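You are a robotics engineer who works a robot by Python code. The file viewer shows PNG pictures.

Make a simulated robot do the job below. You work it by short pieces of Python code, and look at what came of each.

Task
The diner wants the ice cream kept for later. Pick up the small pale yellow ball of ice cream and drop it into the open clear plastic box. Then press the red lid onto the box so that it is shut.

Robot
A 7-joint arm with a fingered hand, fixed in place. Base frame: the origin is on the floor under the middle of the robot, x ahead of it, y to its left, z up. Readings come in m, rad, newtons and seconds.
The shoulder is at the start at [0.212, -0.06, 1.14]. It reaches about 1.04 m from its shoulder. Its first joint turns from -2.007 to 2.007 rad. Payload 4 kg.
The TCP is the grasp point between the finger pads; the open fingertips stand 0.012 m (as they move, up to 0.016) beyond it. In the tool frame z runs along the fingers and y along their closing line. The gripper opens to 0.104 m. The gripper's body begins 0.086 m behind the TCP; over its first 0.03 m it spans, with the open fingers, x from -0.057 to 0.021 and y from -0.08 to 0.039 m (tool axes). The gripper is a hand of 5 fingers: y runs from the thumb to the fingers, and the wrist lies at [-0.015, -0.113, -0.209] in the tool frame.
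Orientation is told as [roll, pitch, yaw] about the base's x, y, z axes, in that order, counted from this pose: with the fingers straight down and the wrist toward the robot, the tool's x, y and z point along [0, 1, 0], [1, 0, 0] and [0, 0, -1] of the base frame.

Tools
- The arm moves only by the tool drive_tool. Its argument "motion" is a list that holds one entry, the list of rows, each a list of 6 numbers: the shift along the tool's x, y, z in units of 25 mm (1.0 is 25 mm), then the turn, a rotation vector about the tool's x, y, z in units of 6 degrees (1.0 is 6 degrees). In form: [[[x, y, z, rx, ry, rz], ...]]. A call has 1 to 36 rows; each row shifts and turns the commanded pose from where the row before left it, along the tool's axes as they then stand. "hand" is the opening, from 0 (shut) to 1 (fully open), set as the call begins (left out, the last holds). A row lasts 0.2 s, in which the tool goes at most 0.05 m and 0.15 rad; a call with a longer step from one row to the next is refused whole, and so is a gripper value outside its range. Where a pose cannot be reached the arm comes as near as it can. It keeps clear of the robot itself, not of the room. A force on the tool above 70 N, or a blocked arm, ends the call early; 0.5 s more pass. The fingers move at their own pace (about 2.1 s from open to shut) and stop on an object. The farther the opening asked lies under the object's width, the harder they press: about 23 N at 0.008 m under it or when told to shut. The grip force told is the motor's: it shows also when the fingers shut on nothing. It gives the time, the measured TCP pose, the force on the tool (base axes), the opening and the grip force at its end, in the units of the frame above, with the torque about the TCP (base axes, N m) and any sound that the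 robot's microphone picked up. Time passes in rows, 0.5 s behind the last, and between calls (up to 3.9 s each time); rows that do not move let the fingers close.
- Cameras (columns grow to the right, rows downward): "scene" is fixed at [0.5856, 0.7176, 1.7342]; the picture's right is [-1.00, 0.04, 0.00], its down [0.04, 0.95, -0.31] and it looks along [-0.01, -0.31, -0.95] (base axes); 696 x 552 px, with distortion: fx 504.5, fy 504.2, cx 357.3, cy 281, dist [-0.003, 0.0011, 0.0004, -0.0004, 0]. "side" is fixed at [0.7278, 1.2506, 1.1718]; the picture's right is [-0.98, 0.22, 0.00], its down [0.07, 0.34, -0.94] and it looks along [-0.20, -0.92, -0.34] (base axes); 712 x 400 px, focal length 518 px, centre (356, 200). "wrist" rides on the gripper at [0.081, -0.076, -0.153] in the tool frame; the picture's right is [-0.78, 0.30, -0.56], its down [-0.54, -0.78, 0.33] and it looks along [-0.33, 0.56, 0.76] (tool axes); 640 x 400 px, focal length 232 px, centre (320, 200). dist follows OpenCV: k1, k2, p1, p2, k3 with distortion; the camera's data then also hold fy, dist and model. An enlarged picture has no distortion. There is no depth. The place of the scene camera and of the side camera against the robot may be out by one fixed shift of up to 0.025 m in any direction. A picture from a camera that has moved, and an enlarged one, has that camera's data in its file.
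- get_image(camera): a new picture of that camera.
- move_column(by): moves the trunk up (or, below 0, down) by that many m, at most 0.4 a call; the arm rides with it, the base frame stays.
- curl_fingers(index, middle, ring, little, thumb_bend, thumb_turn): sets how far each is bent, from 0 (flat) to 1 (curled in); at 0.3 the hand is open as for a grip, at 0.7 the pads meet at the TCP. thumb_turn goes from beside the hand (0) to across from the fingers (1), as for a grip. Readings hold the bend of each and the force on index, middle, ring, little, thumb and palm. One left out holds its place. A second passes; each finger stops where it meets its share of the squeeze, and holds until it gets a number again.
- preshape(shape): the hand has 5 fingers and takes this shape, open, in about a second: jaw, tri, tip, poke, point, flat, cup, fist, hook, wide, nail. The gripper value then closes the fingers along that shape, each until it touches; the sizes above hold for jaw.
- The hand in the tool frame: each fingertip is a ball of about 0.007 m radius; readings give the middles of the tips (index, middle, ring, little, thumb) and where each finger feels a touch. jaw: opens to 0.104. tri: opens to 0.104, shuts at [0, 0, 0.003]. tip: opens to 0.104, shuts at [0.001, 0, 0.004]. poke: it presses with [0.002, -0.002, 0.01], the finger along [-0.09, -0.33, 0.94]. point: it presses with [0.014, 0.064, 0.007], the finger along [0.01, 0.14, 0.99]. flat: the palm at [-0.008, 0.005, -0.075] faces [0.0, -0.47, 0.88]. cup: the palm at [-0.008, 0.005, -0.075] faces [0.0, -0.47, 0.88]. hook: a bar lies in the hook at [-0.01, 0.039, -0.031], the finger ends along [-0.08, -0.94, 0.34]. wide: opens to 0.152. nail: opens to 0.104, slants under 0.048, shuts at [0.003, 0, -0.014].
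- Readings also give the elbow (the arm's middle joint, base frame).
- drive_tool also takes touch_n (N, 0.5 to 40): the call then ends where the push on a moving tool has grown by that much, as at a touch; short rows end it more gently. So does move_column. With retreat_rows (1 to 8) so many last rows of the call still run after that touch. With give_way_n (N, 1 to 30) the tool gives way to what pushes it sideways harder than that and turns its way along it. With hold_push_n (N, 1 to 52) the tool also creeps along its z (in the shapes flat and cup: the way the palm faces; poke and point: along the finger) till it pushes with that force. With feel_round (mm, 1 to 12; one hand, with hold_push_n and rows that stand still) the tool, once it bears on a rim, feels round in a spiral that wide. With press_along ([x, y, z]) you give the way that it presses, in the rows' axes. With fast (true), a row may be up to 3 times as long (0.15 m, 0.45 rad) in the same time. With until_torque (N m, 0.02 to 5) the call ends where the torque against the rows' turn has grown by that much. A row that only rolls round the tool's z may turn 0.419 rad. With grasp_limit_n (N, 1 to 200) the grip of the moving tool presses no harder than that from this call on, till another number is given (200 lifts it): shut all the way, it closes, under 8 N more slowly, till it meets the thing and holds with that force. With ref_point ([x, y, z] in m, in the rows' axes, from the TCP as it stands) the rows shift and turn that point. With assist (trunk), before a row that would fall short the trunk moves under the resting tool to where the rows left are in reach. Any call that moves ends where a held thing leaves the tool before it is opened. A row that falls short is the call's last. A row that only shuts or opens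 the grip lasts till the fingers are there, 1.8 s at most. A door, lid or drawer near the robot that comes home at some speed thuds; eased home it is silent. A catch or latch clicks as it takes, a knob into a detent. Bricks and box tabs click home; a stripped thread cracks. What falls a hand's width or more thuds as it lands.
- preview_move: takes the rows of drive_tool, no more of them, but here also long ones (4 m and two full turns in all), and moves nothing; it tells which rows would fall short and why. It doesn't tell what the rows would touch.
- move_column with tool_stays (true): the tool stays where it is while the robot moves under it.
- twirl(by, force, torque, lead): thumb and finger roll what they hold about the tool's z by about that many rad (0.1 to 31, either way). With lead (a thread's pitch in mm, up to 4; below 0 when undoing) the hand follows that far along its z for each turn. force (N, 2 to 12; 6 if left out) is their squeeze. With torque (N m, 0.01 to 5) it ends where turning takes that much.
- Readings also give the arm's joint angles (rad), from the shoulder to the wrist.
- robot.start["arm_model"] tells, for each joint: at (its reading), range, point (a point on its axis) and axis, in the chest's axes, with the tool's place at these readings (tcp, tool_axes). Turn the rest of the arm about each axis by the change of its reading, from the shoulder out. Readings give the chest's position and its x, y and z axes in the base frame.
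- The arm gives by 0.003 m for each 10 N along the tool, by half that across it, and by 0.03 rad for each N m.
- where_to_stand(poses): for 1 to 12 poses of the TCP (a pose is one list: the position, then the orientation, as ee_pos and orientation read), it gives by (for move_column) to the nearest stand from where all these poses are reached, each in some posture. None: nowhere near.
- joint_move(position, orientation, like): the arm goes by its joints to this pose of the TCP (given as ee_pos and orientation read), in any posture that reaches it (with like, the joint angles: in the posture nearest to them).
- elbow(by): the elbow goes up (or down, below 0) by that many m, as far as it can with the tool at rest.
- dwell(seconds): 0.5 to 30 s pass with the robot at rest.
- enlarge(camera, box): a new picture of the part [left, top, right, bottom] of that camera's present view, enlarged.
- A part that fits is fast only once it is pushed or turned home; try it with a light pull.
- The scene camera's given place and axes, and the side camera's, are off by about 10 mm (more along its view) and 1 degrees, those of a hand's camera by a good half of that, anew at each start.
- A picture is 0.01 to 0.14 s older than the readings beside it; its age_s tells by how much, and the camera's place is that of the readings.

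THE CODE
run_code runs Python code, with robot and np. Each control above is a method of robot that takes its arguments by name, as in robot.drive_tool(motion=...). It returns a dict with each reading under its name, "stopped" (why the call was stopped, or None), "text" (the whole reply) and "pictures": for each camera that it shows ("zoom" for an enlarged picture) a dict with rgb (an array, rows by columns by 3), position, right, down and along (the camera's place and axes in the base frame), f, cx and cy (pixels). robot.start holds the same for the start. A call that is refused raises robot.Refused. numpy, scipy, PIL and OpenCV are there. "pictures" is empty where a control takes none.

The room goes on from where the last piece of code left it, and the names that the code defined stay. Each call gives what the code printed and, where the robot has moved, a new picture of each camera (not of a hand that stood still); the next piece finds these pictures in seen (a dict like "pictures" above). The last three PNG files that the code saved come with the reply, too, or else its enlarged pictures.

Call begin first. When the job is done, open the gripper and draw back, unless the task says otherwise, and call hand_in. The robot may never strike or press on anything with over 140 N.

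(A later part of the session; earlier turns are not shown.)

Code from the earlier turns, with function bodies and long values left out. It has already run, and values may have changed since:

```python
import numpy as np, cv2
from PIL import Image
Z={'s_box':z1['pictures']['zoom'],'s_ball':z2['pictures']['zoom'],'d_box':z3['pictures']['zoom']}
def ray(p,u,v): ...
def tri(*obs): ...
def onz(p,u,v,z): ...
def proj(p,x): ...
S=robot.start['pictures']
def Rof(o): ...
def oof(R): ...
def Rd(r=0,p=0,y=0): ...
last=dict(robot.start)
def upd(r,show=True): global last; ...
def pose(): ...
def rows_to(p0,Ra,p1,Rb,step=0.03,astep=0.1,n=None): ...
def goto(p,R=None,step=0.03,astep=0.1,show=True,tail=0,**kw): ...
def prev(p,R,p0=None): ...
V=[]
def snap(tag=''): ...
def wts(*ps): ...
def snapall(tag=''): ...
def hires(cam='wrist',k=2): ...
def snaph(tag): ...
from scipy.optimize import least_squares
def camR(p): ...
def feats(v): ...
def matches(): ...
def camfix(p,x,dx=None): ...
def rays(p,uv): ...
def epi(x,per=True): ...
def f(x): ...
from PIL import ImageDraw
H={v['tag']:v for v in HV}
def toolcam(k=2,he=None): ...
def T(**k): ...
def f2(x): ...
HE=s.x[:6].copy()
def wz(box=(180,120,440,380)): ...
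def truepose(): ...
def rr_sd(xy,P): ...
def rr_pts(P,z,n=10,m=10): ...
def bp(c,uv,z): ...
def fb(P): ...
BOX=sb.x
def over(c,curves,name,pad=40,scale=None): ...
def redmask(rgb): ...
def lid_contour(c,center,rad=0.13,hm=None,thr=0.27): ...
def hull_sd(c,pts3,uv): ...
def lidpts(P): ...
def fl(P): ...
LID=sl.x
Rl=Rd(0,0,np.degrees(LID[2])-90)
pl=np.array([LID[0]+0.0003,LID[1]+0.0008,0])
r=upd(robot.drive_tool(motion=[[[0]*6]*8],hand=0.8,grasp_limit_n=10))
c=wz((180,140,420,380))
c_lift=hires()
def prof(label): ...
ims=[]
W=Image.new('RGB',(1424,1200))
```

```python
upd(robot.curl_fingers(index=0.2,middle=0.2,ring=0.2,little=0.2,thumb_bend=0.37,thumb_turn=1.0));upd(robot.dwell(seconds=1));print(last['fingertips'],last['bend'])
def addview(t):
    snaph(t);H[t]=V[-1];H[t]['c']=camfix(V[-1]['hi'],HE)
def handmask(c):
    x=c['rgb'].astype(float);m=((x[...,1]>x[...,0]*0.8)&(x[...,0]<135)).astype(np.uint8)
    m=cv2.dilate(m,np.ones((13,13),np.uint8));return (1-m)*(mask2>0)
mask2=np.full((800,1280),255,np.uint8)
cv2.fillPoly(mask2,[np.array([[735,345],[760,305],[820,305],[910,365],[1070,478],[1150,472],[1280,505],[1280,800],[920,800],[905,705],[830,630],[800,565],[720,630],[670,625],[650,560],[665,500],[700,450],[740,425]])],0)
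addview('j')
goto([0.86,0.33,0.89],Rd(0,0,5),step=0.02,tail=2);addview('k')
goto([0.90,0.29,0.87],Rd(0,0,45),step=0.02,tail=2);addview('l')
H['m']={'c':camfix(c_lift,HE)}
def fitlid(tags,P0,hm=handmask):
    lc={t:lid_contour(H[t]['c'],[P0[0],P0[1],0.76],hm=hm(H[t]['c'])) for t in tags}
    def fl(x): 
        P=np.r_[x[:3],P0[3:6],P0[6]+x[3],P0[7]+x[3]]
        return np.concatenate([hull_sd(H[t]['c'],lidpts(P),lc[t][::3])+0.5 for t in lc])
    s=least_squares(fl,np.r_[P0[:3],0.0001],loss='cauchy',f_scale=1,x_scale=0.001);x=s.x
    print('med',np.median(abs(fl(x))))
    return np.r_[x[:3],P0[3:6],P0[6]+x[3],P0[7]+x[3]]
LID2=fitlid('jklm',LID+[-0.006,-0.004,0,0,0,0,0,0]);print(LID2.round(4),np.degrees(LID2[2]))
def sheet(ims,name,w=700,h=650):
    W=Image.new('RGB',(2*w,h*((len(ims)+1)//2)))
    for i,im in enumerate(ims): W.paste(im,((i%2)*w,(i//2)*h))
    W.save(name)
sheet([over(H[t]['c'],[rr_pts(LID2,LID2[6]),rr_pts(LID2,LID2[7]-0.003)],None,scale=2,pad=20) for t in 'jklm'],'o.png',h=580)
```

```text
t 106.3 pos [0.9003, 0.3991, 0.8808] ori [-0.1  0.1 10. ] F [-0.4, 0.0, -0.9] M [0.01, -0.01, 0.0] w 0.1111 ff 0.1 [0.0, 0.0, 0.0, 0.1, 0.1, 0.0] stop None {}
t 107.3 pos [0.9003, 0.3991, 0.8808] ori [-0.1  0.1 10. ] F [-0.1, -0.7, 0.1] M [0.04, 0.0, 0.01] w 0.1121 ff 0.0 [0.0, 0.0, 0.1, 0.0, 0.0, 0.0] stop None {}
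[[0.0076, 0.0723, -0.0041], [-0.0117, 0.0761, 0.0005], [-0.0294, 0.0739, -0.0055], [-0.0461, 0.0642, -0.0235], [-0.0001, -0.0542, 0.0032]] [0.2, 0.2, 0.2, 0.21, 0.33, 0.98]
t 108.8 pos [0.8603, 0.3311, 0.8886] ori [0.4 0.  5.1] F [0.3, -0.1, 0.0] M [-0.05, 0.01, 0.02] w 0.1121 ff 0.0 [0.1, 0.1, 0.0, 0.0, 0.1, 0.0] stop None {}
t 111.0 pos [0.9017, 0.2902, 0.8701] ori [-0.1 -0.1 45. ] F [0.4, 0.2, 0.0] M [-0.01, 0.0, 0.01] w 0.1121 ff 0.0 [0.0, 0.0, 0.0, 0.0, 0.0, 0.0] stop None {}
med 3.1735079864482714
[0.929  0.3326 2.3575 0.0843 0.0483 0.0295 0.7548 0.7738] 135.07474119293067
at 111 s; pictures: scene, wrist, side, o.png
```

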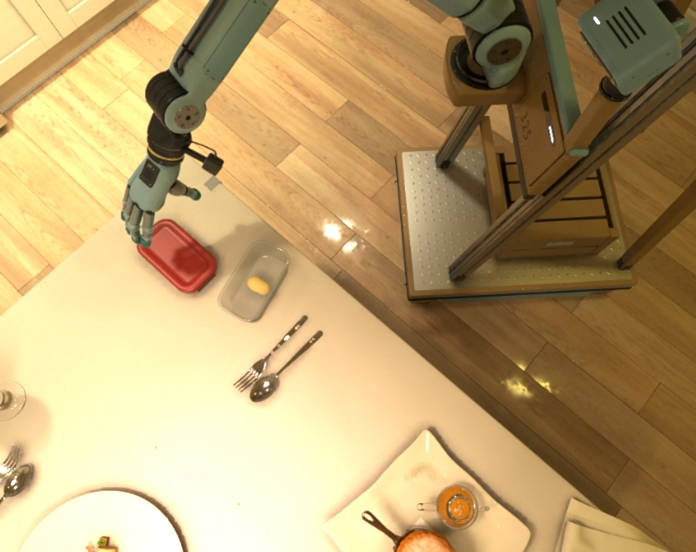

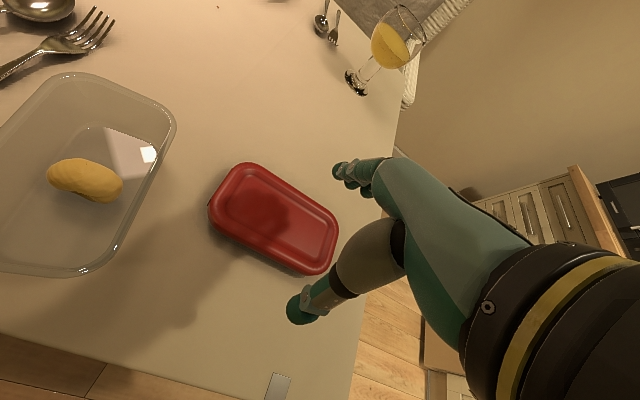

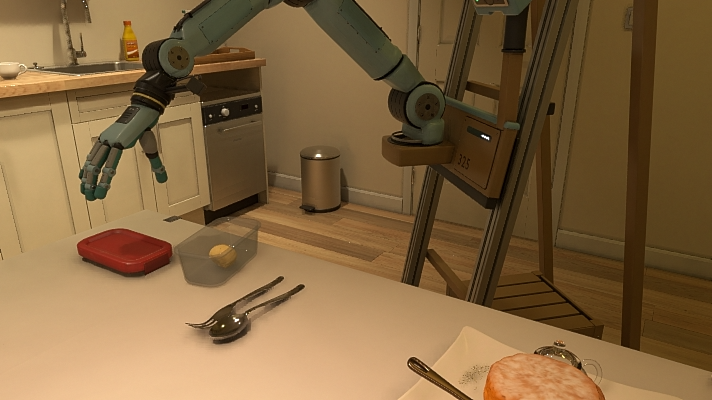

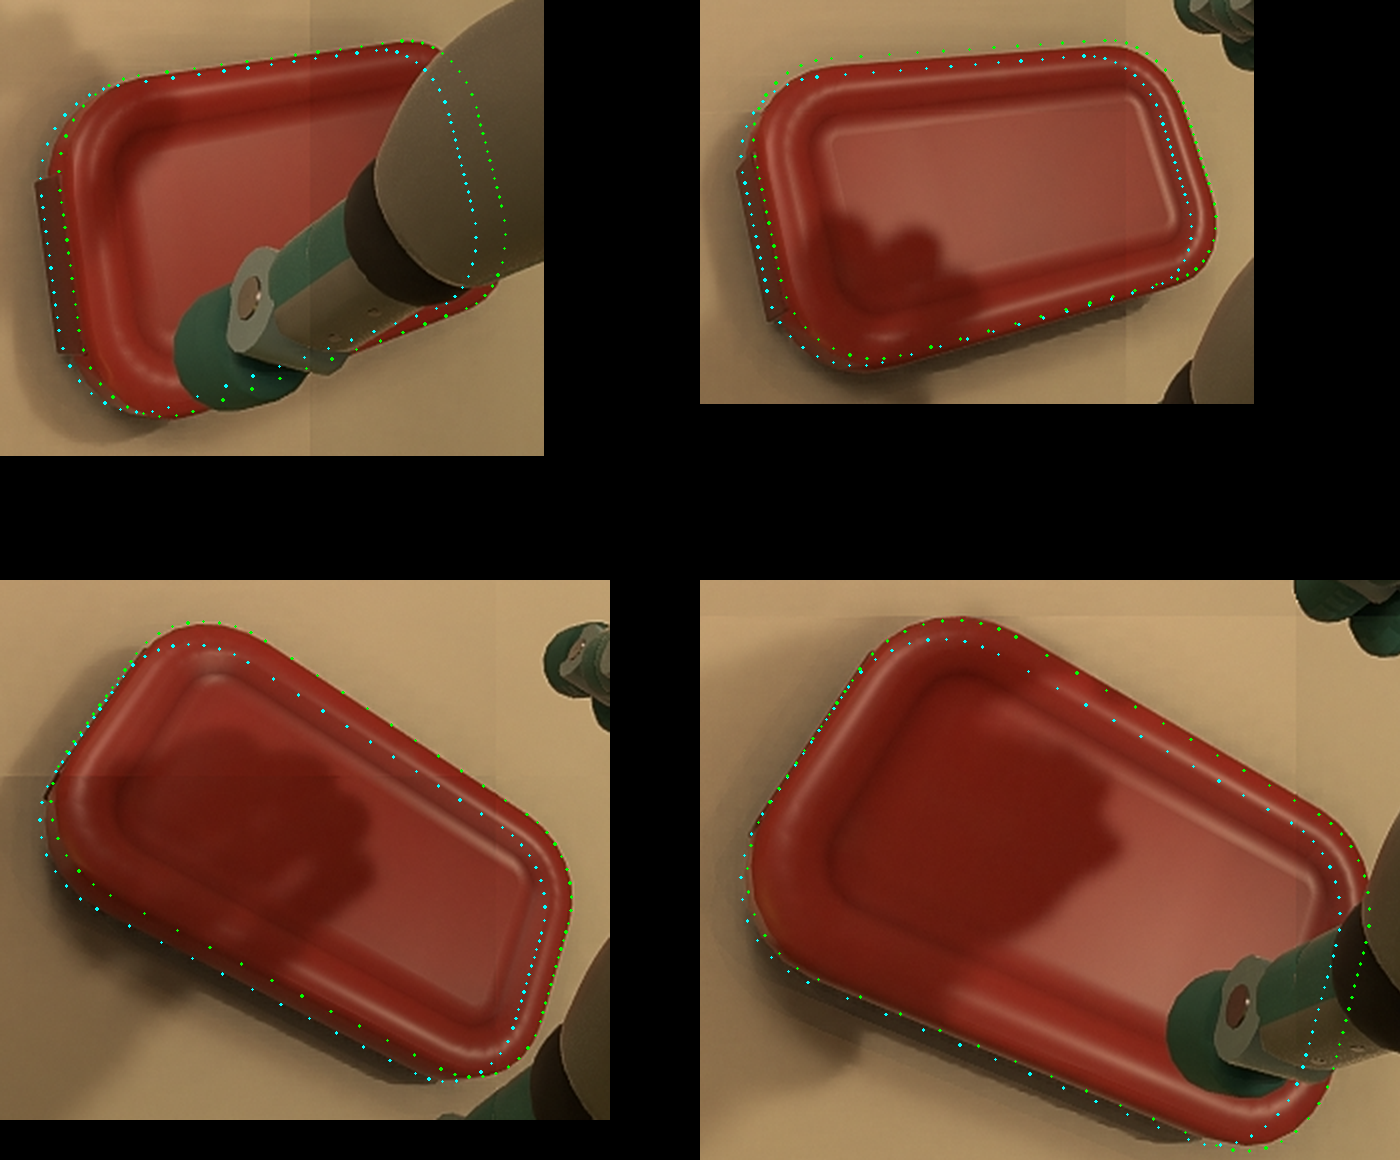

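```python
Rl=Rd(0,0,np.degrees(LID2[2])-90)
off=np.array([-0.006,0.011,0])
pl=np.array([LID2[0],LID2[1],0])-Rl@off
upd(robot.curl_fingers(index=0.17))
goto(pl+[0,0,0.80],Rl,step=0.015,tail=2)
goto(pl+[0,0,0.7675],Rl,step=0.005,tail=2,touch_n=3,grasp_limit_n=6)
print(last.get('touch'),last['fingertips'],truepose()[0],pl)
c=wz((180,140,420,380))
over(c,[rr_pts(LID2,LID2[6]),rr_pts(LID2,LID2[7]-0.003)],'o.png',scale=1.5,pad=200)
Image.fromarray(robot.enlarge(camera='side',box=[50,190,190,290])['pictures']['zoom']['rgb']).save('o3.png')
```

```text
t 111.8 pos [0.9016, 0.2905, 0.8701] ori [ 0.1  0.  44.9] F [0.2, 0.3, 0.0] M [-0.04, 0.0, 0.0] w 0.1142 ff 0.1 [0.0, 0.0, 0.0, 0.1, 0.0, 0.0] stop None {}
t 113.5 pos [0.9147, 0.3294, 0.801] ori [-0.1 -0.1 45. ] F [-0.4, 0.1, 0.5] M [-0.01, 0.0, 0.02] w 0.1142 ff 0.0 [0.0, 0.0, 0.0, 0.0, 0.0, 0.0] stop None {}
t 116.0 pos [0.919, 0.328, 0.7682] ori [-0.3  0.4 45.4] F [0.8, 0.5, -0.5] M [-0.02, 0.01, -0.01] w 0.1206 ff 0.0 [0.1, 0.0, 0.0, 0.1, 0.0, 0.0] stop None {}
None [[0.0076, 0.0748, -0.0043], [-0.0117, 0.0761, 0.0005], [-0.0294, 0.0739, -0.0055], [-0.0437, 0.0543, -0.0175], [-0.0008, -0.0596, 0.0007]] [0.9180825  0.32836917 0.76675068] [0.91700506 0.32907135 0.        ]
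at 116 s; pictures: scene, wrist, side, o.png, o3.png
```

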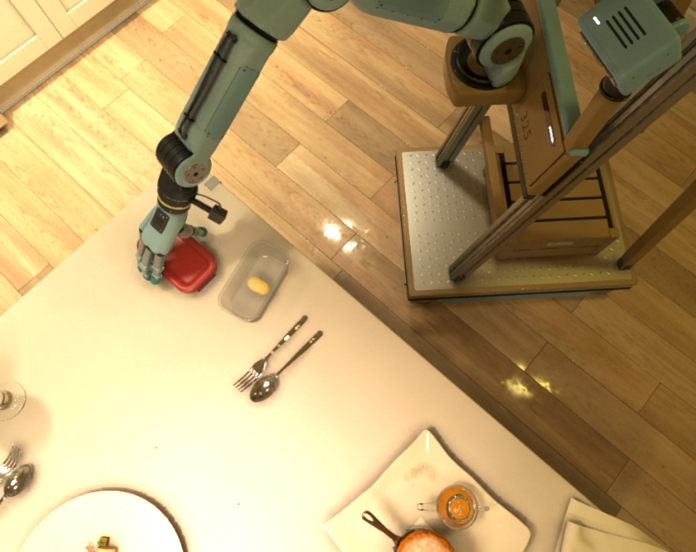

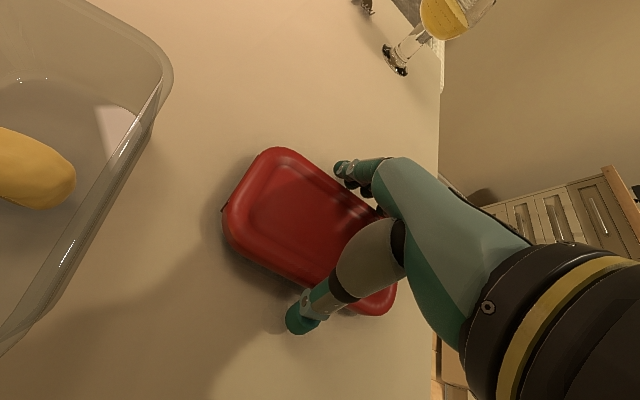

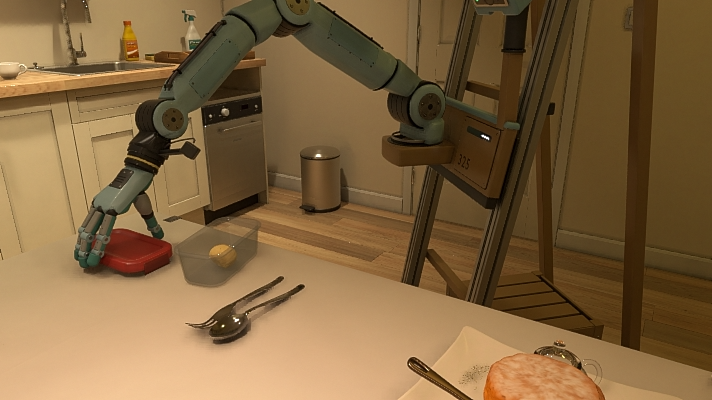

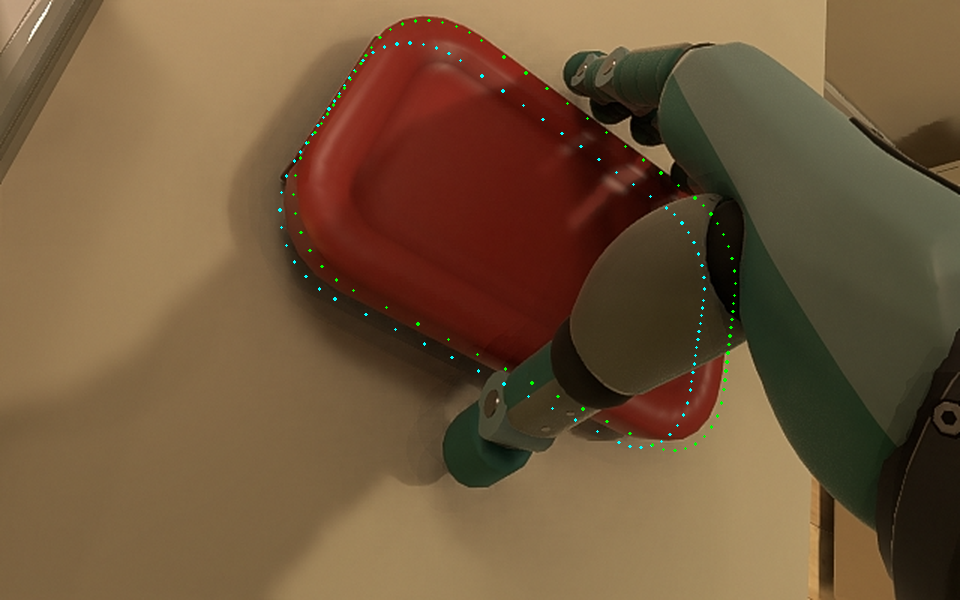

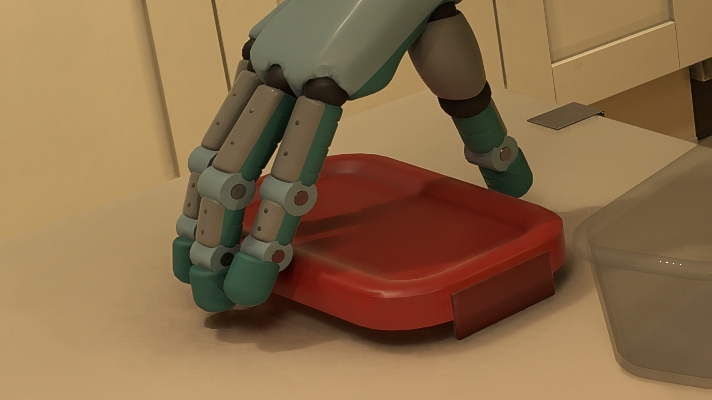

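```python
def fs(r=None):
    r=r or last
    print(' bend',r['bend'],'\n tips',r['fingertips'],'\n touch',r.get('touch'),'\n forces',r['finger forces'])
upd(robot.curl_fingers(index=0.19,middle=0.22,ring=0.2,little=0.15,thumb_bend=0.40,thumb_turn=1.0));fs()
upd(robot.curl_fingers(middle=0.32,thumb_bend=0.50));fs()
upd(robot.dwell(seconds=1));fs()
c=wz((180,140,420,380))
over(c,[rr_pts(LID2,LID2[6]),rr_pts(LID2,LID2[7]-0.003)],'o.png',scale=1.5,pad=200)
Image.fromarray(robot.enlarge(camera='side',box=[50,190,190,290])['pictures']['zoom']['rgb']).save('o3.png')
```

```text
t 117.4 pos [0.919, 0.3279, 0.7683] ori [-0.3  0.4 45.4] F [0.1, 0.1, -0.2] M [0.0, 0.03, 0.0] w 0.1232 ff 0.0 [0.0, 0.1, 0.0, 0.1, 0.1, 0.0] stop None {}
 bend [0.18, 0.22, 0.2, 0.24, 0.14, 0.99] 
 tips [[0.0076, 0.0748, -0.0043], [-0.011, 0.0732, 0.0023], [-0.0294, 0.0739, -0.0055], [-0.0465, 0.062, -0.0225], [-0.0017, -0.0626, 0.0007]] 
 touch None 
 forces [0.0, 0.1, 0.0, 0.1, 0.1, 0.0]
t 118.8 pos [0.919, 0.328, 0.7683] ori [-0.3  0.4 45.4] F [1.0, 0.3, -0.5] M [0.03, -0.03, 0.02] w 0.1187 ff 0.1 [0.0, 0.2, 0.1, 0.1, 0.0, 0.1] stop None {}
 bend [0.18, 0.3, 0.2, 0.22, 0.14, 1.0] 
 tips [[0.0076, 0.0748, -0.0043], [-0.0112, 0.0593, 0.0038], [-0.0294, 0.0739, -0.0055], [-0.0465, 0.062, -0.0225], [-0.0022, -0.0583, 0.0012]] 
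 touch None 
 forces [0.0, 0.2, 0.1, 0.1, 0.0, 0.1]
t 119.9 pos [0.919, 0.3279, 0.7683] ori [-0.3  0.4 45.4] F [0.7, -0.1, 0.1] M [-0.03, -0.01, -0.02] w 0.1175 ff 0.1 [0.0, 0.1, 0.0, 0.1, 0.0, 0.1] stop None {}
 bend [0.18, 0.32, 0.2, 0.3, 0.24, 0.99] 
 tips [[0.0076, 0.0748, -0.0043], [-0.0114, 0.0566, 0.0037], [-0.0294, 0.0739, -0.0055], [-0.0456, 0.0552, -0.0194], [-0.0032, -0.0569, 0.0013]] 
 touch None 
 forces [0.0, 0.1, 0.0, 0.1, 0.0, 0.1]
at 120 s; pictures: scene, wrist, side, o.png, o3.png
```

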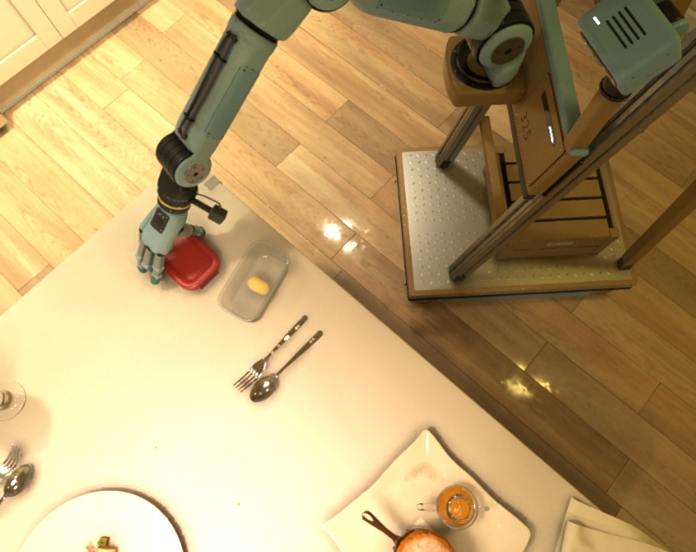

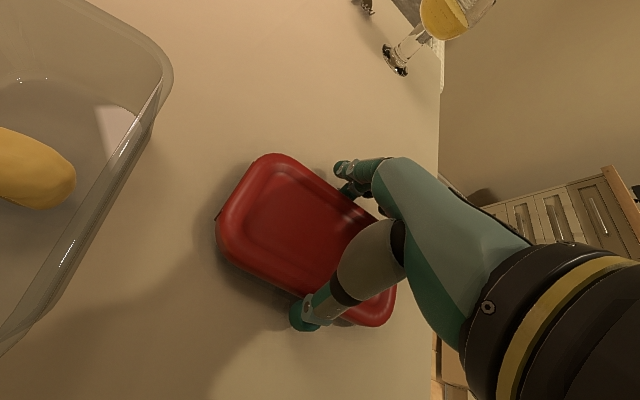

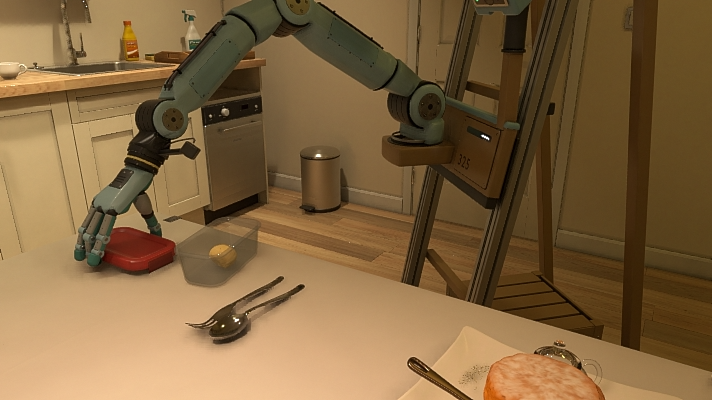

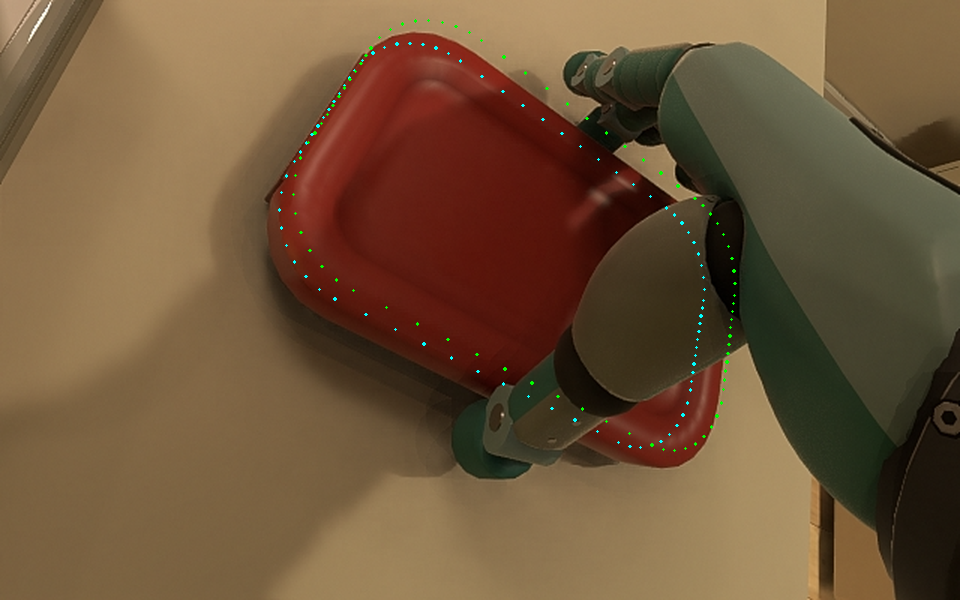

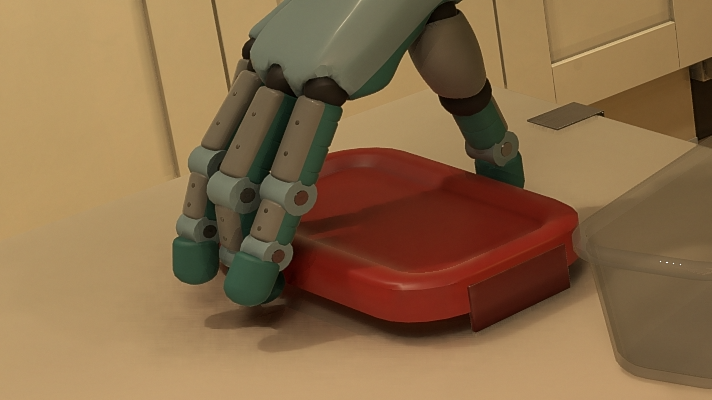

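```python
upd(robot.dwell(seconds=2));fs()
upd(robot.dwell(seconds=2));fs()
Image.fromarray(robot.enlarge(camera='side',box=[50,190,190,290])['pictures']['zoom']['rgb']).save('o3.png')
```

```text
t 121.9 pos [0.919, 0.3279, 0.7684] ori [-0.4  0.4 45.3] F [0.1, -0.5, 0.5] M [-0.01, -0.06, -0.04] w 0.1136 ff 1.8 [0.0, 1.4, 0.0, 0.6, 2.0, 0.0] stop None {}
 bend [0.18, 0.31, 0.2, 0.39, 0.37, 0.99] 
 tips [[0.0076, 0.0748, -0.0043], [-0.0114, 0.0566, 0.0037], [-0.0294, 0.0739, -0.0055], [-0.043, 0.0488, -0.0148], [-0.0037, -0.0523, 0.0017]] 
 touch [None, [-0.0114, 0.0513, 0.0037], None, [-0.0433, 0.0486, -0.0081], [-0.0025, -0.0464, -0.0032]] 
 forces [0.0, 1.4, 0.0, 0.6, 2.0, 0.0]
t 123.9 pos [0.919, 0.3279, 0.7683] ori [-0.2  0.4 45.4] F [0.1, -0.1, -0.2] M [0.01, -0.03, -0.01] w 0.1132 ff 1.8 [0.0, 1.6, 0.0, 0.4, 1.7, 0.1] stop None {}
 bend [0.18, 0.31, 0.2, 0.38, 0.37, 0.99] 
 tips [[0.0076, 0.0748, -0.0043], [-0.0114, 0.0566, 0.0037], [-0.0294, 0.0739, -0.0055], [-0.0429, 0.0496, -0.0149], [-0.0037, -0.0523, 0.0017]] 
 touch [None, [-0.0112, 0.0521, 0.0043], None, [-0.043, 0.0509, -0.0097], [-0.0019, -0.0463, -0.003]] 
 forces [0.0, 1.6, 0.0, 0.4, 1.7, 0.1]
at 124 s; pictures: scene, wrist, side, o3.png
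```

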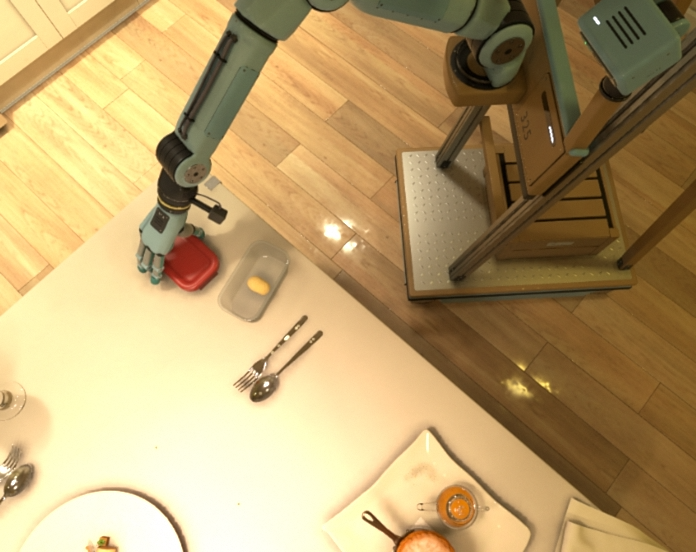

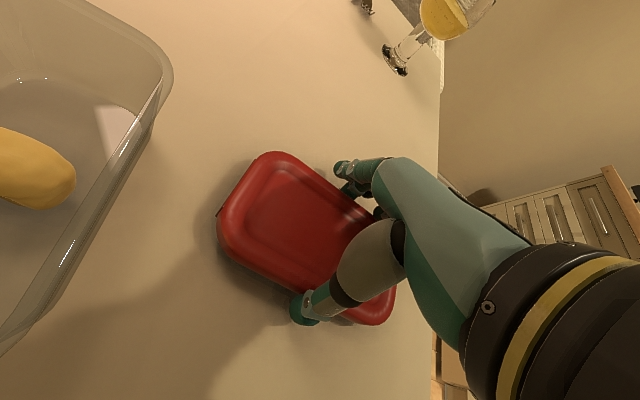

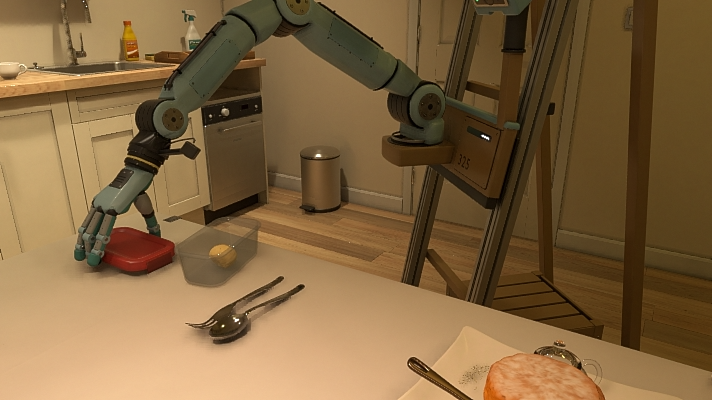

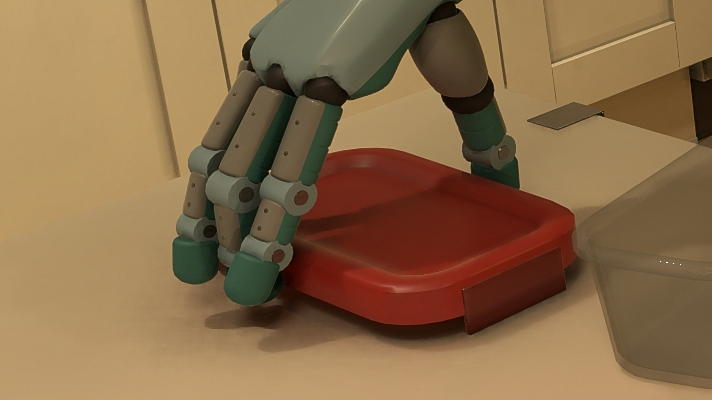

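```python
upd(robot.curl_fingers(index=0.18,middle=0.2,ring=0.2,little=0.1,thumb_bend=0.3,thumb_turn=1.0));fs()
upd(robot.drive_tool(motion=[[[0]*6]*3],grasp_limit_n=200));fs()
upd(robot.curl_fingers(index=0.18,middle=0.2,ring=0.2,little=0.1,thumb_bend=0.3,thumb_turn=1.0));fs()
upd(robot.curl_fingers(thumb_bend=0.42));fs()
upd(robot.dwell(seconds=1));fs()
Image.fromarray(robot.enlarge(camera='side',box=[50,190,190,290])['pictures']['zoom']['rgb']).save('o3.png')
```

```text
t 125.1 pos [0.9191, 0.3279, 0.7685] ori [-0.3  0.4 45.4] F [1.6, -0.3, -0.2] M [-0.06, -0.04, -0.03] w 0.1219 ff 0.1 [0.1, 0.1, 0.0, 0.5, 0.0, 0.0] stop None {}
 bend [0.18, 0.22, 0.2, 0.38, 0.25, 0.98] 
 tips [[0.0076, 0.0748, -0.0043], [-0.0106, 0.0719, 0.0018], [-0.0294, 0.0739, -0.0055], [-0.0444, 0.049, -0.015], [-0.0008, -0.0619, 0.0011]] 
 touch [None, None, None, [-0.0433, 0.0492, -0.0093], None] 
 forces [0.1, 0.1, 0.0, 0.5, 0.0, 0.0]
t 126.3 pos [0.919, 0.3279, 0.7682] ori [-0.3  0.4 45.4] F [-0.5, -0.3, 0.0] M [0.02, -0.02, -0.02] w 0.1211 ff 0.0 [0.1, 0.1, 0.0, 0.0, 0.0, 0.0] stop None {}
 bend [0.18, 0.2, 0.2, 0.29, 0.23, 0.98] 
 tips [[0.0075, 0.0759, -0.0056], [-0.012, 0.076, 0.0003], [-0.0294, 0.0739, -0.0055], [-0.0452, 0.057, -0.0194], [0.0002, -0.0594, 0.0006]] 
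 touch None 
 forces [0.1, 0.1, 0.0, 0.0, 0.0, 0.0]
t 127.3 pos [0.919, 0.3279, 0.7683] ori [-0.3  0.4 45.4] F [0.3, -1.0, 0.3] M [-0.02, 0.0, -0.01] w 0.1207 ff 0.0 [0.1, 0.0, 0.0, 0.0, 0.1, 0.1] stop None {}
 bend [0.18, 0.2, 0.2, 0.26, 0.34, 0.97] 
 tips [[0.0075, 0.0759, -0.0056], [-0.012, 0.076, 0.0003], [-0.0294, 0.0739, -0.0055], [-0.046, 0.059, -0.0207], [0.0002, -0.0594, 0.0006]] 
 touch None 
 forces [0.1, 0.0, 0.0, 0.0, 0.1, 0.1]
t 128.6 pos [0.919, 0.3279, 0.7683] ori [-0.3  0.4 45.4] F [-0.3, 0.2, 0.7] M [0.0, 0.02, 0.03] w 0.1158 ff 0.0 [0.1, 0.1, 0.0, 0.0, 0.0, 0.0] stop None {}
 bend [0.18, 0.2, 0.2, 0.12, 0.09, 1.0] 
 tips [[0.0075, 0.0759, -0.0056], [-0.012, 0.076, 0.0003], [-0.0294, 0.0739, -0.0055], [-0.049, 0.0691, -0.0291], [-0.001, -0.0544, 0.0007]] 
 touch None 
 forces [0.1, 0.1, 0.0, 0.0, 0.0, 0.0]
t 129.6 pos [0.919, 0.328, 0.7683] ori [-0.3  0.4 45.4] F [0.5, -0.3, 0.4] M [-0.03, -0.01, -0.03] w 0.1175 ff 0.1 [0.0, 0.0, 0.0, 0.0, 0.0, 0.0] stop None {}
 bend [0.18, 0.2, 0.2, 0.1, 0.09, 1.0] 
 tips [[0.0075, 0.0759, -0.0056], [-0.012, 0.076, 0.0003], [-0.0294, 0.0739, -0.0055], [-0.0486, 0.0699, -0.03], [-0.0022, -0.0562, 0.0008]] 
 touch None 
 forces [0.0, 0.0, 0.0, 0.0, 0.0, 0.0]
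at 130 s; pictures: scene, wrist, side, o3.png
```

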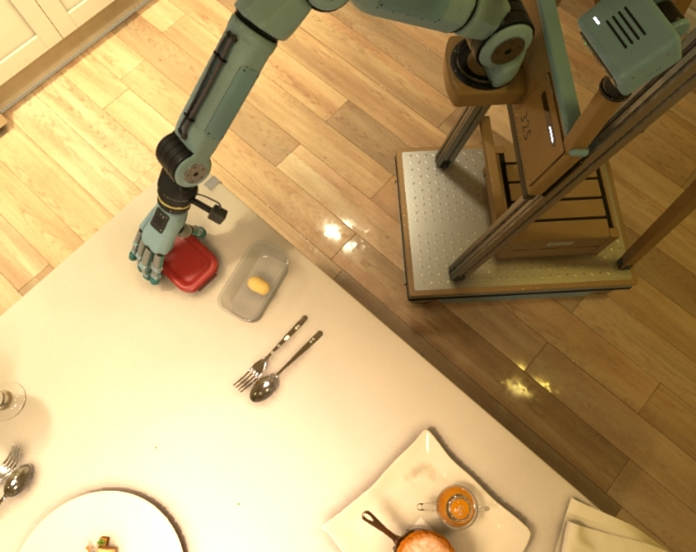

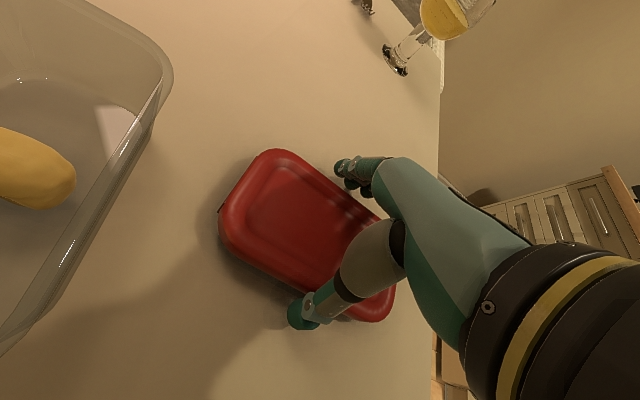

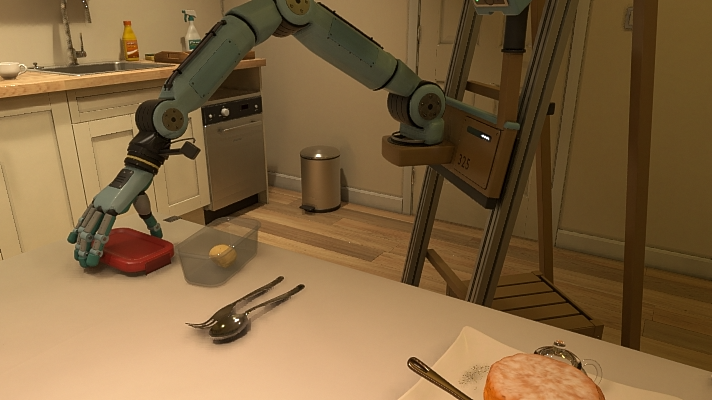

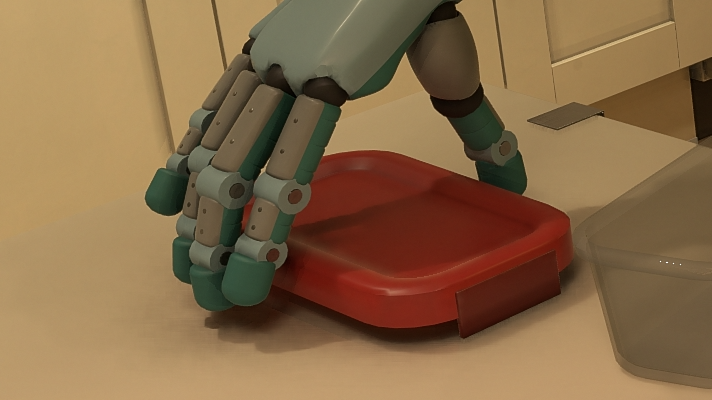

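```python
upd(robot.drive_tool(motion=[[[0,-0.12,0,0,0,0]]*2+[[0]*6]*2]));fs()
upd(robot.curl_fingers(middle=0.40,thumb_bend=0.58));fs()
upd(robot.dwell(seconds=1.5));fs()
Image.fromarray(robot.enlarge(camera='side',box=[50,190,190,290])['pictures']['zoom']['rgb']).save('o3.png')
```

```text
t 130.5 pos [0.9134, 0.3216, 0.7664] ori [-0.3  0.4 45.4] F [0.8, -0.7, 0.7] M [-0.03, 0.03, 0.03] w 0.1175 ff 0.0 [0.0, 0.0, 0.0, 0.0, 0.0, 0.1] stop None {}
 bend [0.18, 0.2, 0.2, 0.1, 0.09, 1.0] 
 tips [[0.0075, 0.0759, -0.0056], [-0.012, 0.076, 0.0003], [-0.0294, 0.0739, -0.0055], [-0.0486, 0.0699, -0.03], [-0.0022, -0.0562, 0.0008]] 
 touch None 
 forces [0.0, 0.0, 0.0, 0.0, 0.0, 0.1]
t 131.8 pos [0.9133, 0.3217, 0.7663] ori [-0.3  0.4 45.4] F [-0.1, 0.0, -1.3] M [0.01, 0.01, -0.02] w 0.1135 ff 5.5 [0.0, 5.5, 0.0, 0.0, 5.8, 0.0] stop None {}
 bend [0.18, 0.32, 0.2, 0.1, 0.33, 1.0] 
 tips [[0.0075, 0.0759, -0.0056], [-0.012, 0.056, 0.0051], [-0.0294, 0.0739, -0.0055], [-0.0486, 0.0699, -0.03], [-0.0042, -0.0516, 0.0031]] 
 touch [None, [-0.0108, 0.0511, 0.0042], None, None, [-0.0029, -0.0459, -0.0072]] 
 forces [0.0, 5.5, 0.0, 0.0, 5.8, 0.0]
t 133.3 pos [0.9133, 0.3217, 0.7664] ori [-0.3  0.4 45.4] F [0.2, 0.3, 0.0] M [0.0, -0.04, 0.01] w 0.1129 ff 5.7 [0.1, 5.3, 0.0, 0.0, 5.6, 0.0] stop None {}
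 bend [0.18, 0.31, 0.2, 0.1, 0.33, 1.0] 
 tips [[0.0075, 0.0759, -0.0056], [-0.0113, 0.0571, 0.0049], [-0.0294, 0.0739, -0.0055], [-0.0486, 0.0699, -0.03], [-0.0033, -0.0505, 0.003]] 
 touch [None, [-0.0111, 0.0519, 0.0047], None, None, [-0.0027, -0.0445, -0.0059]] 
 forces [0.1, 5.3, 0.0, 0.0, 5.6, 0.0]
at 133 s; pictures: scene, wrist, side, o3.png
```

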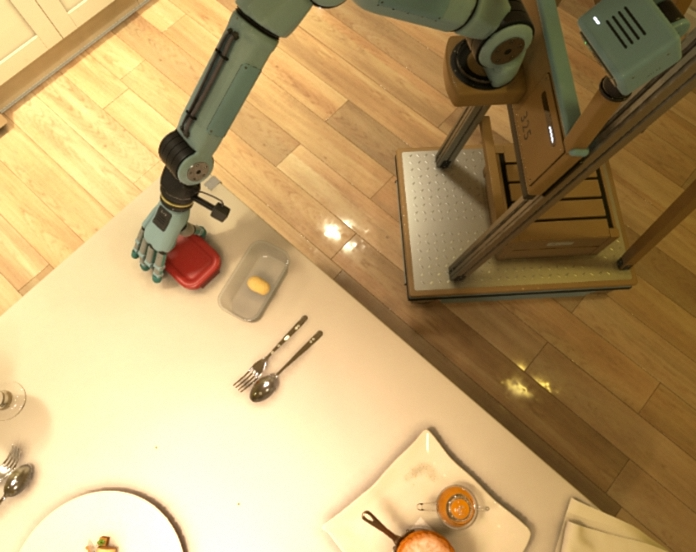

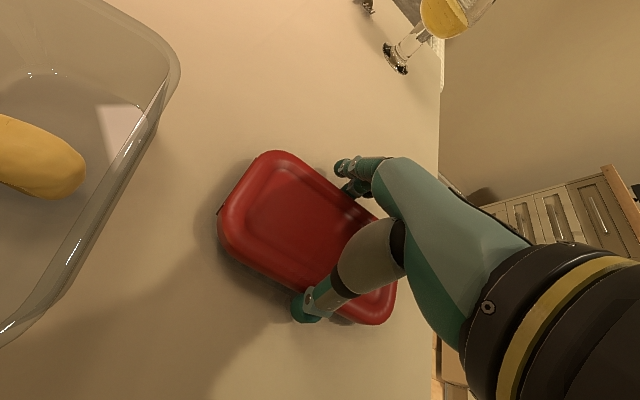

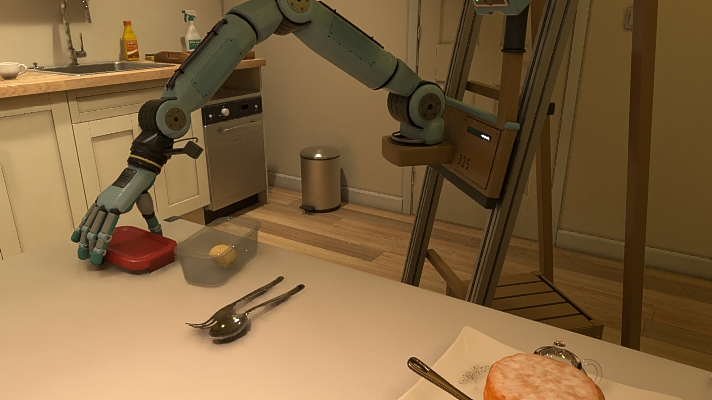

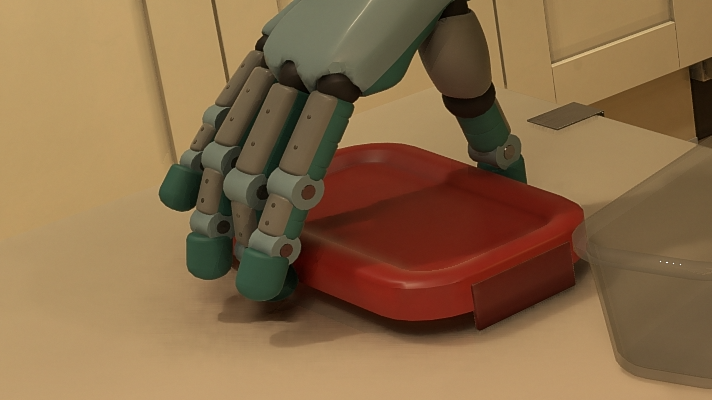

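```python
upd(robot.curl_fingers(ring=0.33));fs()
upd(robot.dwell(seconds=1));fs()
upd(robot.drive_tool(motion=[[[0,0,-0.08,0,0,0]]*3+[[0]*6]*3]));fs()
upd(robot.dwell(seconds=2));fs()
Image.fromarray(robot.enlarge(camera='side',box=[50,190,190,290])['pictures']['zoom']['rgb']).save('o3.png')
```

```text
t 134.4 pos [0.9133, 0.3217, 0.7663] ori [-0.3  0.4 45.4] F [0.4, 0.1, 0.9] M [0.0, 0.01, 0.03] w 0.1134 ff 6.0 [0.0, 4.4, 1.9, 0.0, 6.4, 0.0] stop None {}
 bend [0.18, 0.31, 0.32, 0.1, 0.32, 1.0] 
 tips [[0.0075, 0.0759, -0.0056], [-0.0113, 0.0571, 0.0049], [-0.0279, 0.057, 0.0005], [-0.0486, 0.0699, -0.03], [-0.0047, -0.0513, 0.0033]] 
 touch [None, [-0.0111, 0.0523, 0.0047], [-0.0277, 0.0525, -0.0009], None, [-0.004, -0.0459, -0.0073]] 
 forces [0.0, 4.4, 1.9, 0.0, 6.4, 0.0]
t 135.4 pos [0.9133, 0.3217, 0.7664] ori [-0.3  0.3 45.4] F [-0.2, 0.2, 0.3] M [0.03, 0.0, 0.03] w 0.1134 ff 6.4 [0.0, 4.6, 1.9, 0.0, 6.6, 0.1] stop None {}
 bend [0.18, 0.31, 0.32, 0.1, 0.32, 1.0] 
 tips [[0.0075, 0.0759, -0.0056], [-0.0113, 0.0571, 0.0049], [-0.0279, 0.057, 0.0005], [-0.0486, 0.0699, -0.03], [-0.0047, -0.0513, 0.0033]] 
 touch [None, [-0.0111, 0.052, 0.005], [-0.0281, 0.0513, -0.002], None, [-0.0036, -0.0454, -0.0075]] 
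 forces [0.0, 4.6, 1.9, 0.0, 6.6, 0.1]
t 136.6 pos [0.9154, 0.3231, 0.7723] ori [-0.3  0.3 45.4] F [-0.9, 0.5, -1.2] M [-0.01, 0.0, -0.01] w 0.1133 ff 6.9 [0.0, 4.7, 1.7, 0.0, 6.4, 0.0] stop None {}
 bend [0.18, 0.31, 0.32, 0.1, 0.32, 1.0] 
 tips [[0.0075, 0.0759, -0.0056], [-0.0121, 0.0568, 0.0042], [-0.0279, 0.057, 0.0005], [-0.0486, 0.0699, -0.03], [-0.0047, -0.0513, 0.0033]] 
 touch [None, [-0.0107, 0.0518, 0.0051], [-0.0284, 0.0521, -0.0006], None, [-0.0044, -0.0465, -0.0073]] 
 forces [0.0, 4.7, 1.7, 0.0, 6.4, 0.0]
t 138.6 pos [0.9154, 0.3231, 0.7723] ori [-0.3  0.3 45.4] F [0.0, -0.8, 0.3] M [0.01, 0.0, 0.0] w 0.1133 ff 6.3 [0.0, 4.5, 1.8, 0.0, 6.4, 0.0] stop None {}
 bend [0.18, 0.31, 0.32, 0.1, 0.32, 1.0] 
 tips [[0.0075, 0.0759, -0.0056], [-0.0121, 0.0568, 0.0042], [-0.0279, 0.057, 0.0005], [-0.0486, 0.0699, -0.03], [-0.0047, -0.0513, 0.0033]] 
 touch [None, [-0.0102, 0.0525, 0.0046], [-0.028, 0.0522, -0.0008], None, [-0.0038, -0.0458, -0.0074]] 
 forces [0.0, 4.5, 1.8, 0.0, 6.4, 0.0]
at 139 s; pictures: scene, wrist, side, o3.png
```

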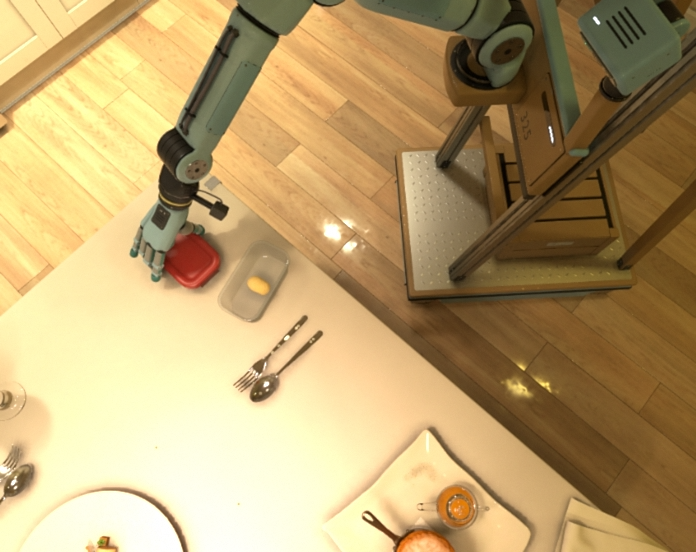

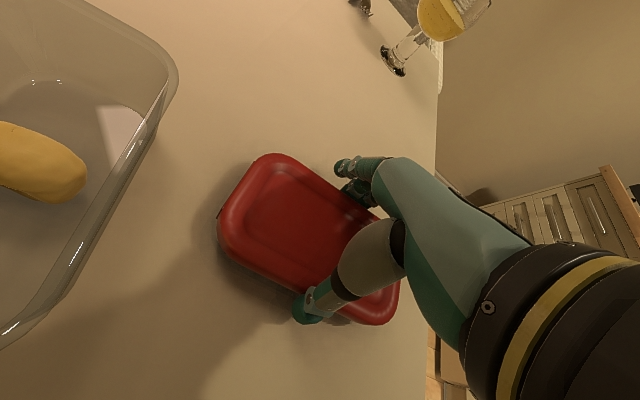

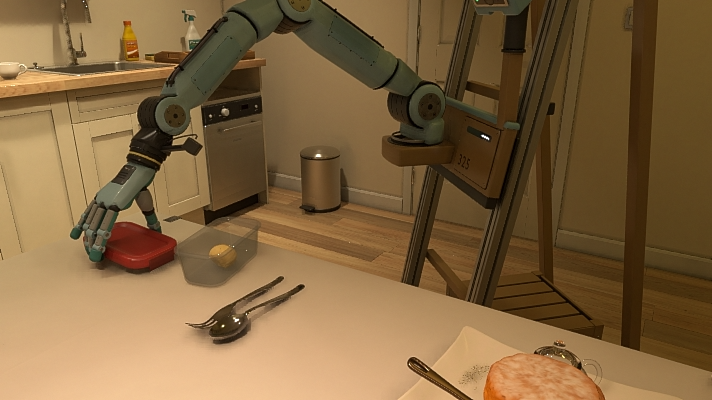

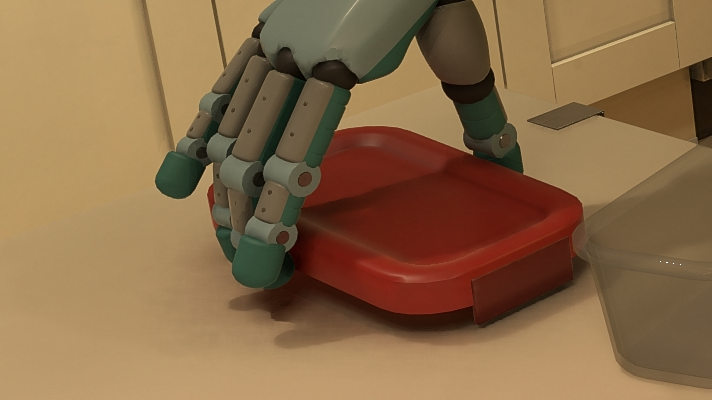

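```python
def wfix(p,x):
    return camfix(p,x)
P3={'ball':[0.4614,0.7977,0.7677],'knob':[0.4085,0.8439,0.8257],'hend':[0.5758,0.839,0.832],'pc':[0.4497,0.7105,0.7664]}
clip,e=tri((H['c']['c'],743,762),(H['b']['c'],594,795),(H['j']['c'],761,767));print('clip?',clip,e)
fork,e=tri((H['e']['c'],464,617),(H['f']['c'],605,722),(H['h']['c'],786,762));print('fork',fork,e)
spoon,e=tri((H['e']['c'],387,633),(H['f']['c'],564,687),(H['h']['c'],751,738));print('spoon',spoon,e)
side_pts=[(Z['d_ball'],P3['ball'],(279,309)),(Z['d_ball'],P3['knob'],(513,227)),(Z['d_ball'],P3['hend'],(33,266)),(Z['d_ball'],P3['pc'],(212,162)),(Z['d_box'],fork,(692,281))]
scene_pts=[(Z['s_ball'],P3['ball'],(320,254)),(Z['s_ball'],P3['knob'],(470,367)),(Z['s_ball'],P3['hend'],(92,372)),(Z['s_ball'],P3['pc'],(331,56)),(Z['s_box'],fork,(651,432))]
rim_side=np.array([(369,198),(380,185),(420,158),(470,124),(495,107),(520,101),(560,103),(605,108),(624,117),(626,127)],float)
rim_scene=np.array([(340,382),(348,358),(400,268),(450,190),(470,174),(497,170),(530,184),(575,205),(590,226),(591,248),(540,345),(485,432),(462,450),(438,452),(400,437),(355,412),(343,398)],float)
def red_contour(c,thr=0.27):
    m=(redmask(c['rgb'])>thr).astype(np.uint8)
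    m=cv2.morphologyEx(m,cv2.MORPH_OPEN,np.ones((3,3),np.uint8))
    cs,_=cv2.findContours(m,cv2.RETR_EXTERNAL,cv2.CHAIN_APPROX_NONE)
    return max(cs,key=cv2.contourArea)[:,0]+0.5
ks=red_contour(Z['s_box'],0.25);kd=red_contour(Z['d_lid'],0.35);kd=kd[kd[:,1]<215]
def fcal(x,pts,zl,k,zb,rimuv):
    r=[(proj(camfix(z,x),p)-uv)/z['f']/0.002 for z,p,uv in pts]
    r.append(hull_sd(camfix(zl,x),lidpts(LID),k[::20])/zl['f']/0.002)
    r.append(hull_sd(camfix(zb,x),rr_pts(BOX,BOX[6],8,0),rimuv)/zb['f']/0.0015)
    r.append(x/np.array([.02]*3+[.02]*3))
    return np.concatenate([np.ravel(a) for a in r])
s1=least_squares(fcal,np.zeros(6),args=(side_pts,Z['d_lid'],kd,Z['d_box'],rim_side),loss='soft_l1',x_scale=0.01);XD=s1.x;print(XD.round(4),s1.fun.round(1))
s2=least_squares(fcal,np.zeros(6),args=(scene_pts,Z['s_box'],ks,Z['s_box'],rim_scene),loss='soft_l1',x_scale=0.01);XS=s2.x;print(XS.round(4),s2.fun.round(1))
over(camfix(Z['d_lid'],XD),[rr_pts(LID,LID[6]),rr_pts(LID,LID[7]-0.003)],'o.png',scale=2,pad=60)
over(camfix(Z['d_box'],XD),[rr_pts(BOX,BOX[6]),rr_pts(LID,LID[7]-0.003)],'o2.png',scale=2,pad=100)
over(camfix(Z['s_box'],XS),[rr_pts(BOX,BOX[6]),rr_pts(LID,LID[7]-0.003),rr_pts(LID,LID[6])],'o3.png',scale=2,pad=30)
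```

```text
clip? [0.8652 0.1729 0.7616] [0.0015, 0.0035, 0.002]
fork [0.665  0.4729 0.7467] [0.0002, 0.0009, 0.0008]
spoon [0.6362 0.5063 0.7466] [0.0004, 0.0015, 0.0012]
[-0.007   0.0109  0.0069  0.0049  0.0255  0.0059] [ 2.2 -1.8  0.3 -1.8 -0.4  1.8 -0.3  1.6 -0.3 -0.7 -0.3 -0.3 -0.5 -0.3
 -0.3 -0.2 -0.2 -0.3 -0.2 -0.2 -0.2  0.2  0.1 -0.  -1.1 -1.   0.3 -0.
  0.  -0.1  0.  -0.1  0.   0.1  0.   0.1  0.2  0.1  0.1 -0.2  0.3 -0.1
 -0.1  0.   0.8  0.9  0.7  1.   0.6  0.8 -0.4  0.5  0.3  0.2  1.3  0.3]
[-0.0009 -0.0021 -0.017  -0.0122  0.0149  0.0168] [ 0.9 -0.6  0.6 -0.  -0.7  2.8 -0.5  0.4  0.1  0.5  0.1 -0.2 -0.1 -0.1
 -0.1 -0.   0.  -0.   0.2  0.2  0.2  0.2  0.3  0.3  0.2 -0.1 -0.1 -0.2
  1.7  1.6  1.5  0.  -0.1 -0.8  0.3  0.3  0.2  0.4  0.3  0.3  0.1  0.2
 -0.   0.4 -0.5  0.7  0.4  0.3  0.3 -0.   0.7  0.1 -0.1  0.9 -0.1  0.1
 -0.2  0.3  0.2  0.7 -0.  -0.1 -0.8 -0.6  0.7  0.8]
at 139 s; pictures: o.png, o2.png, o3.png
```

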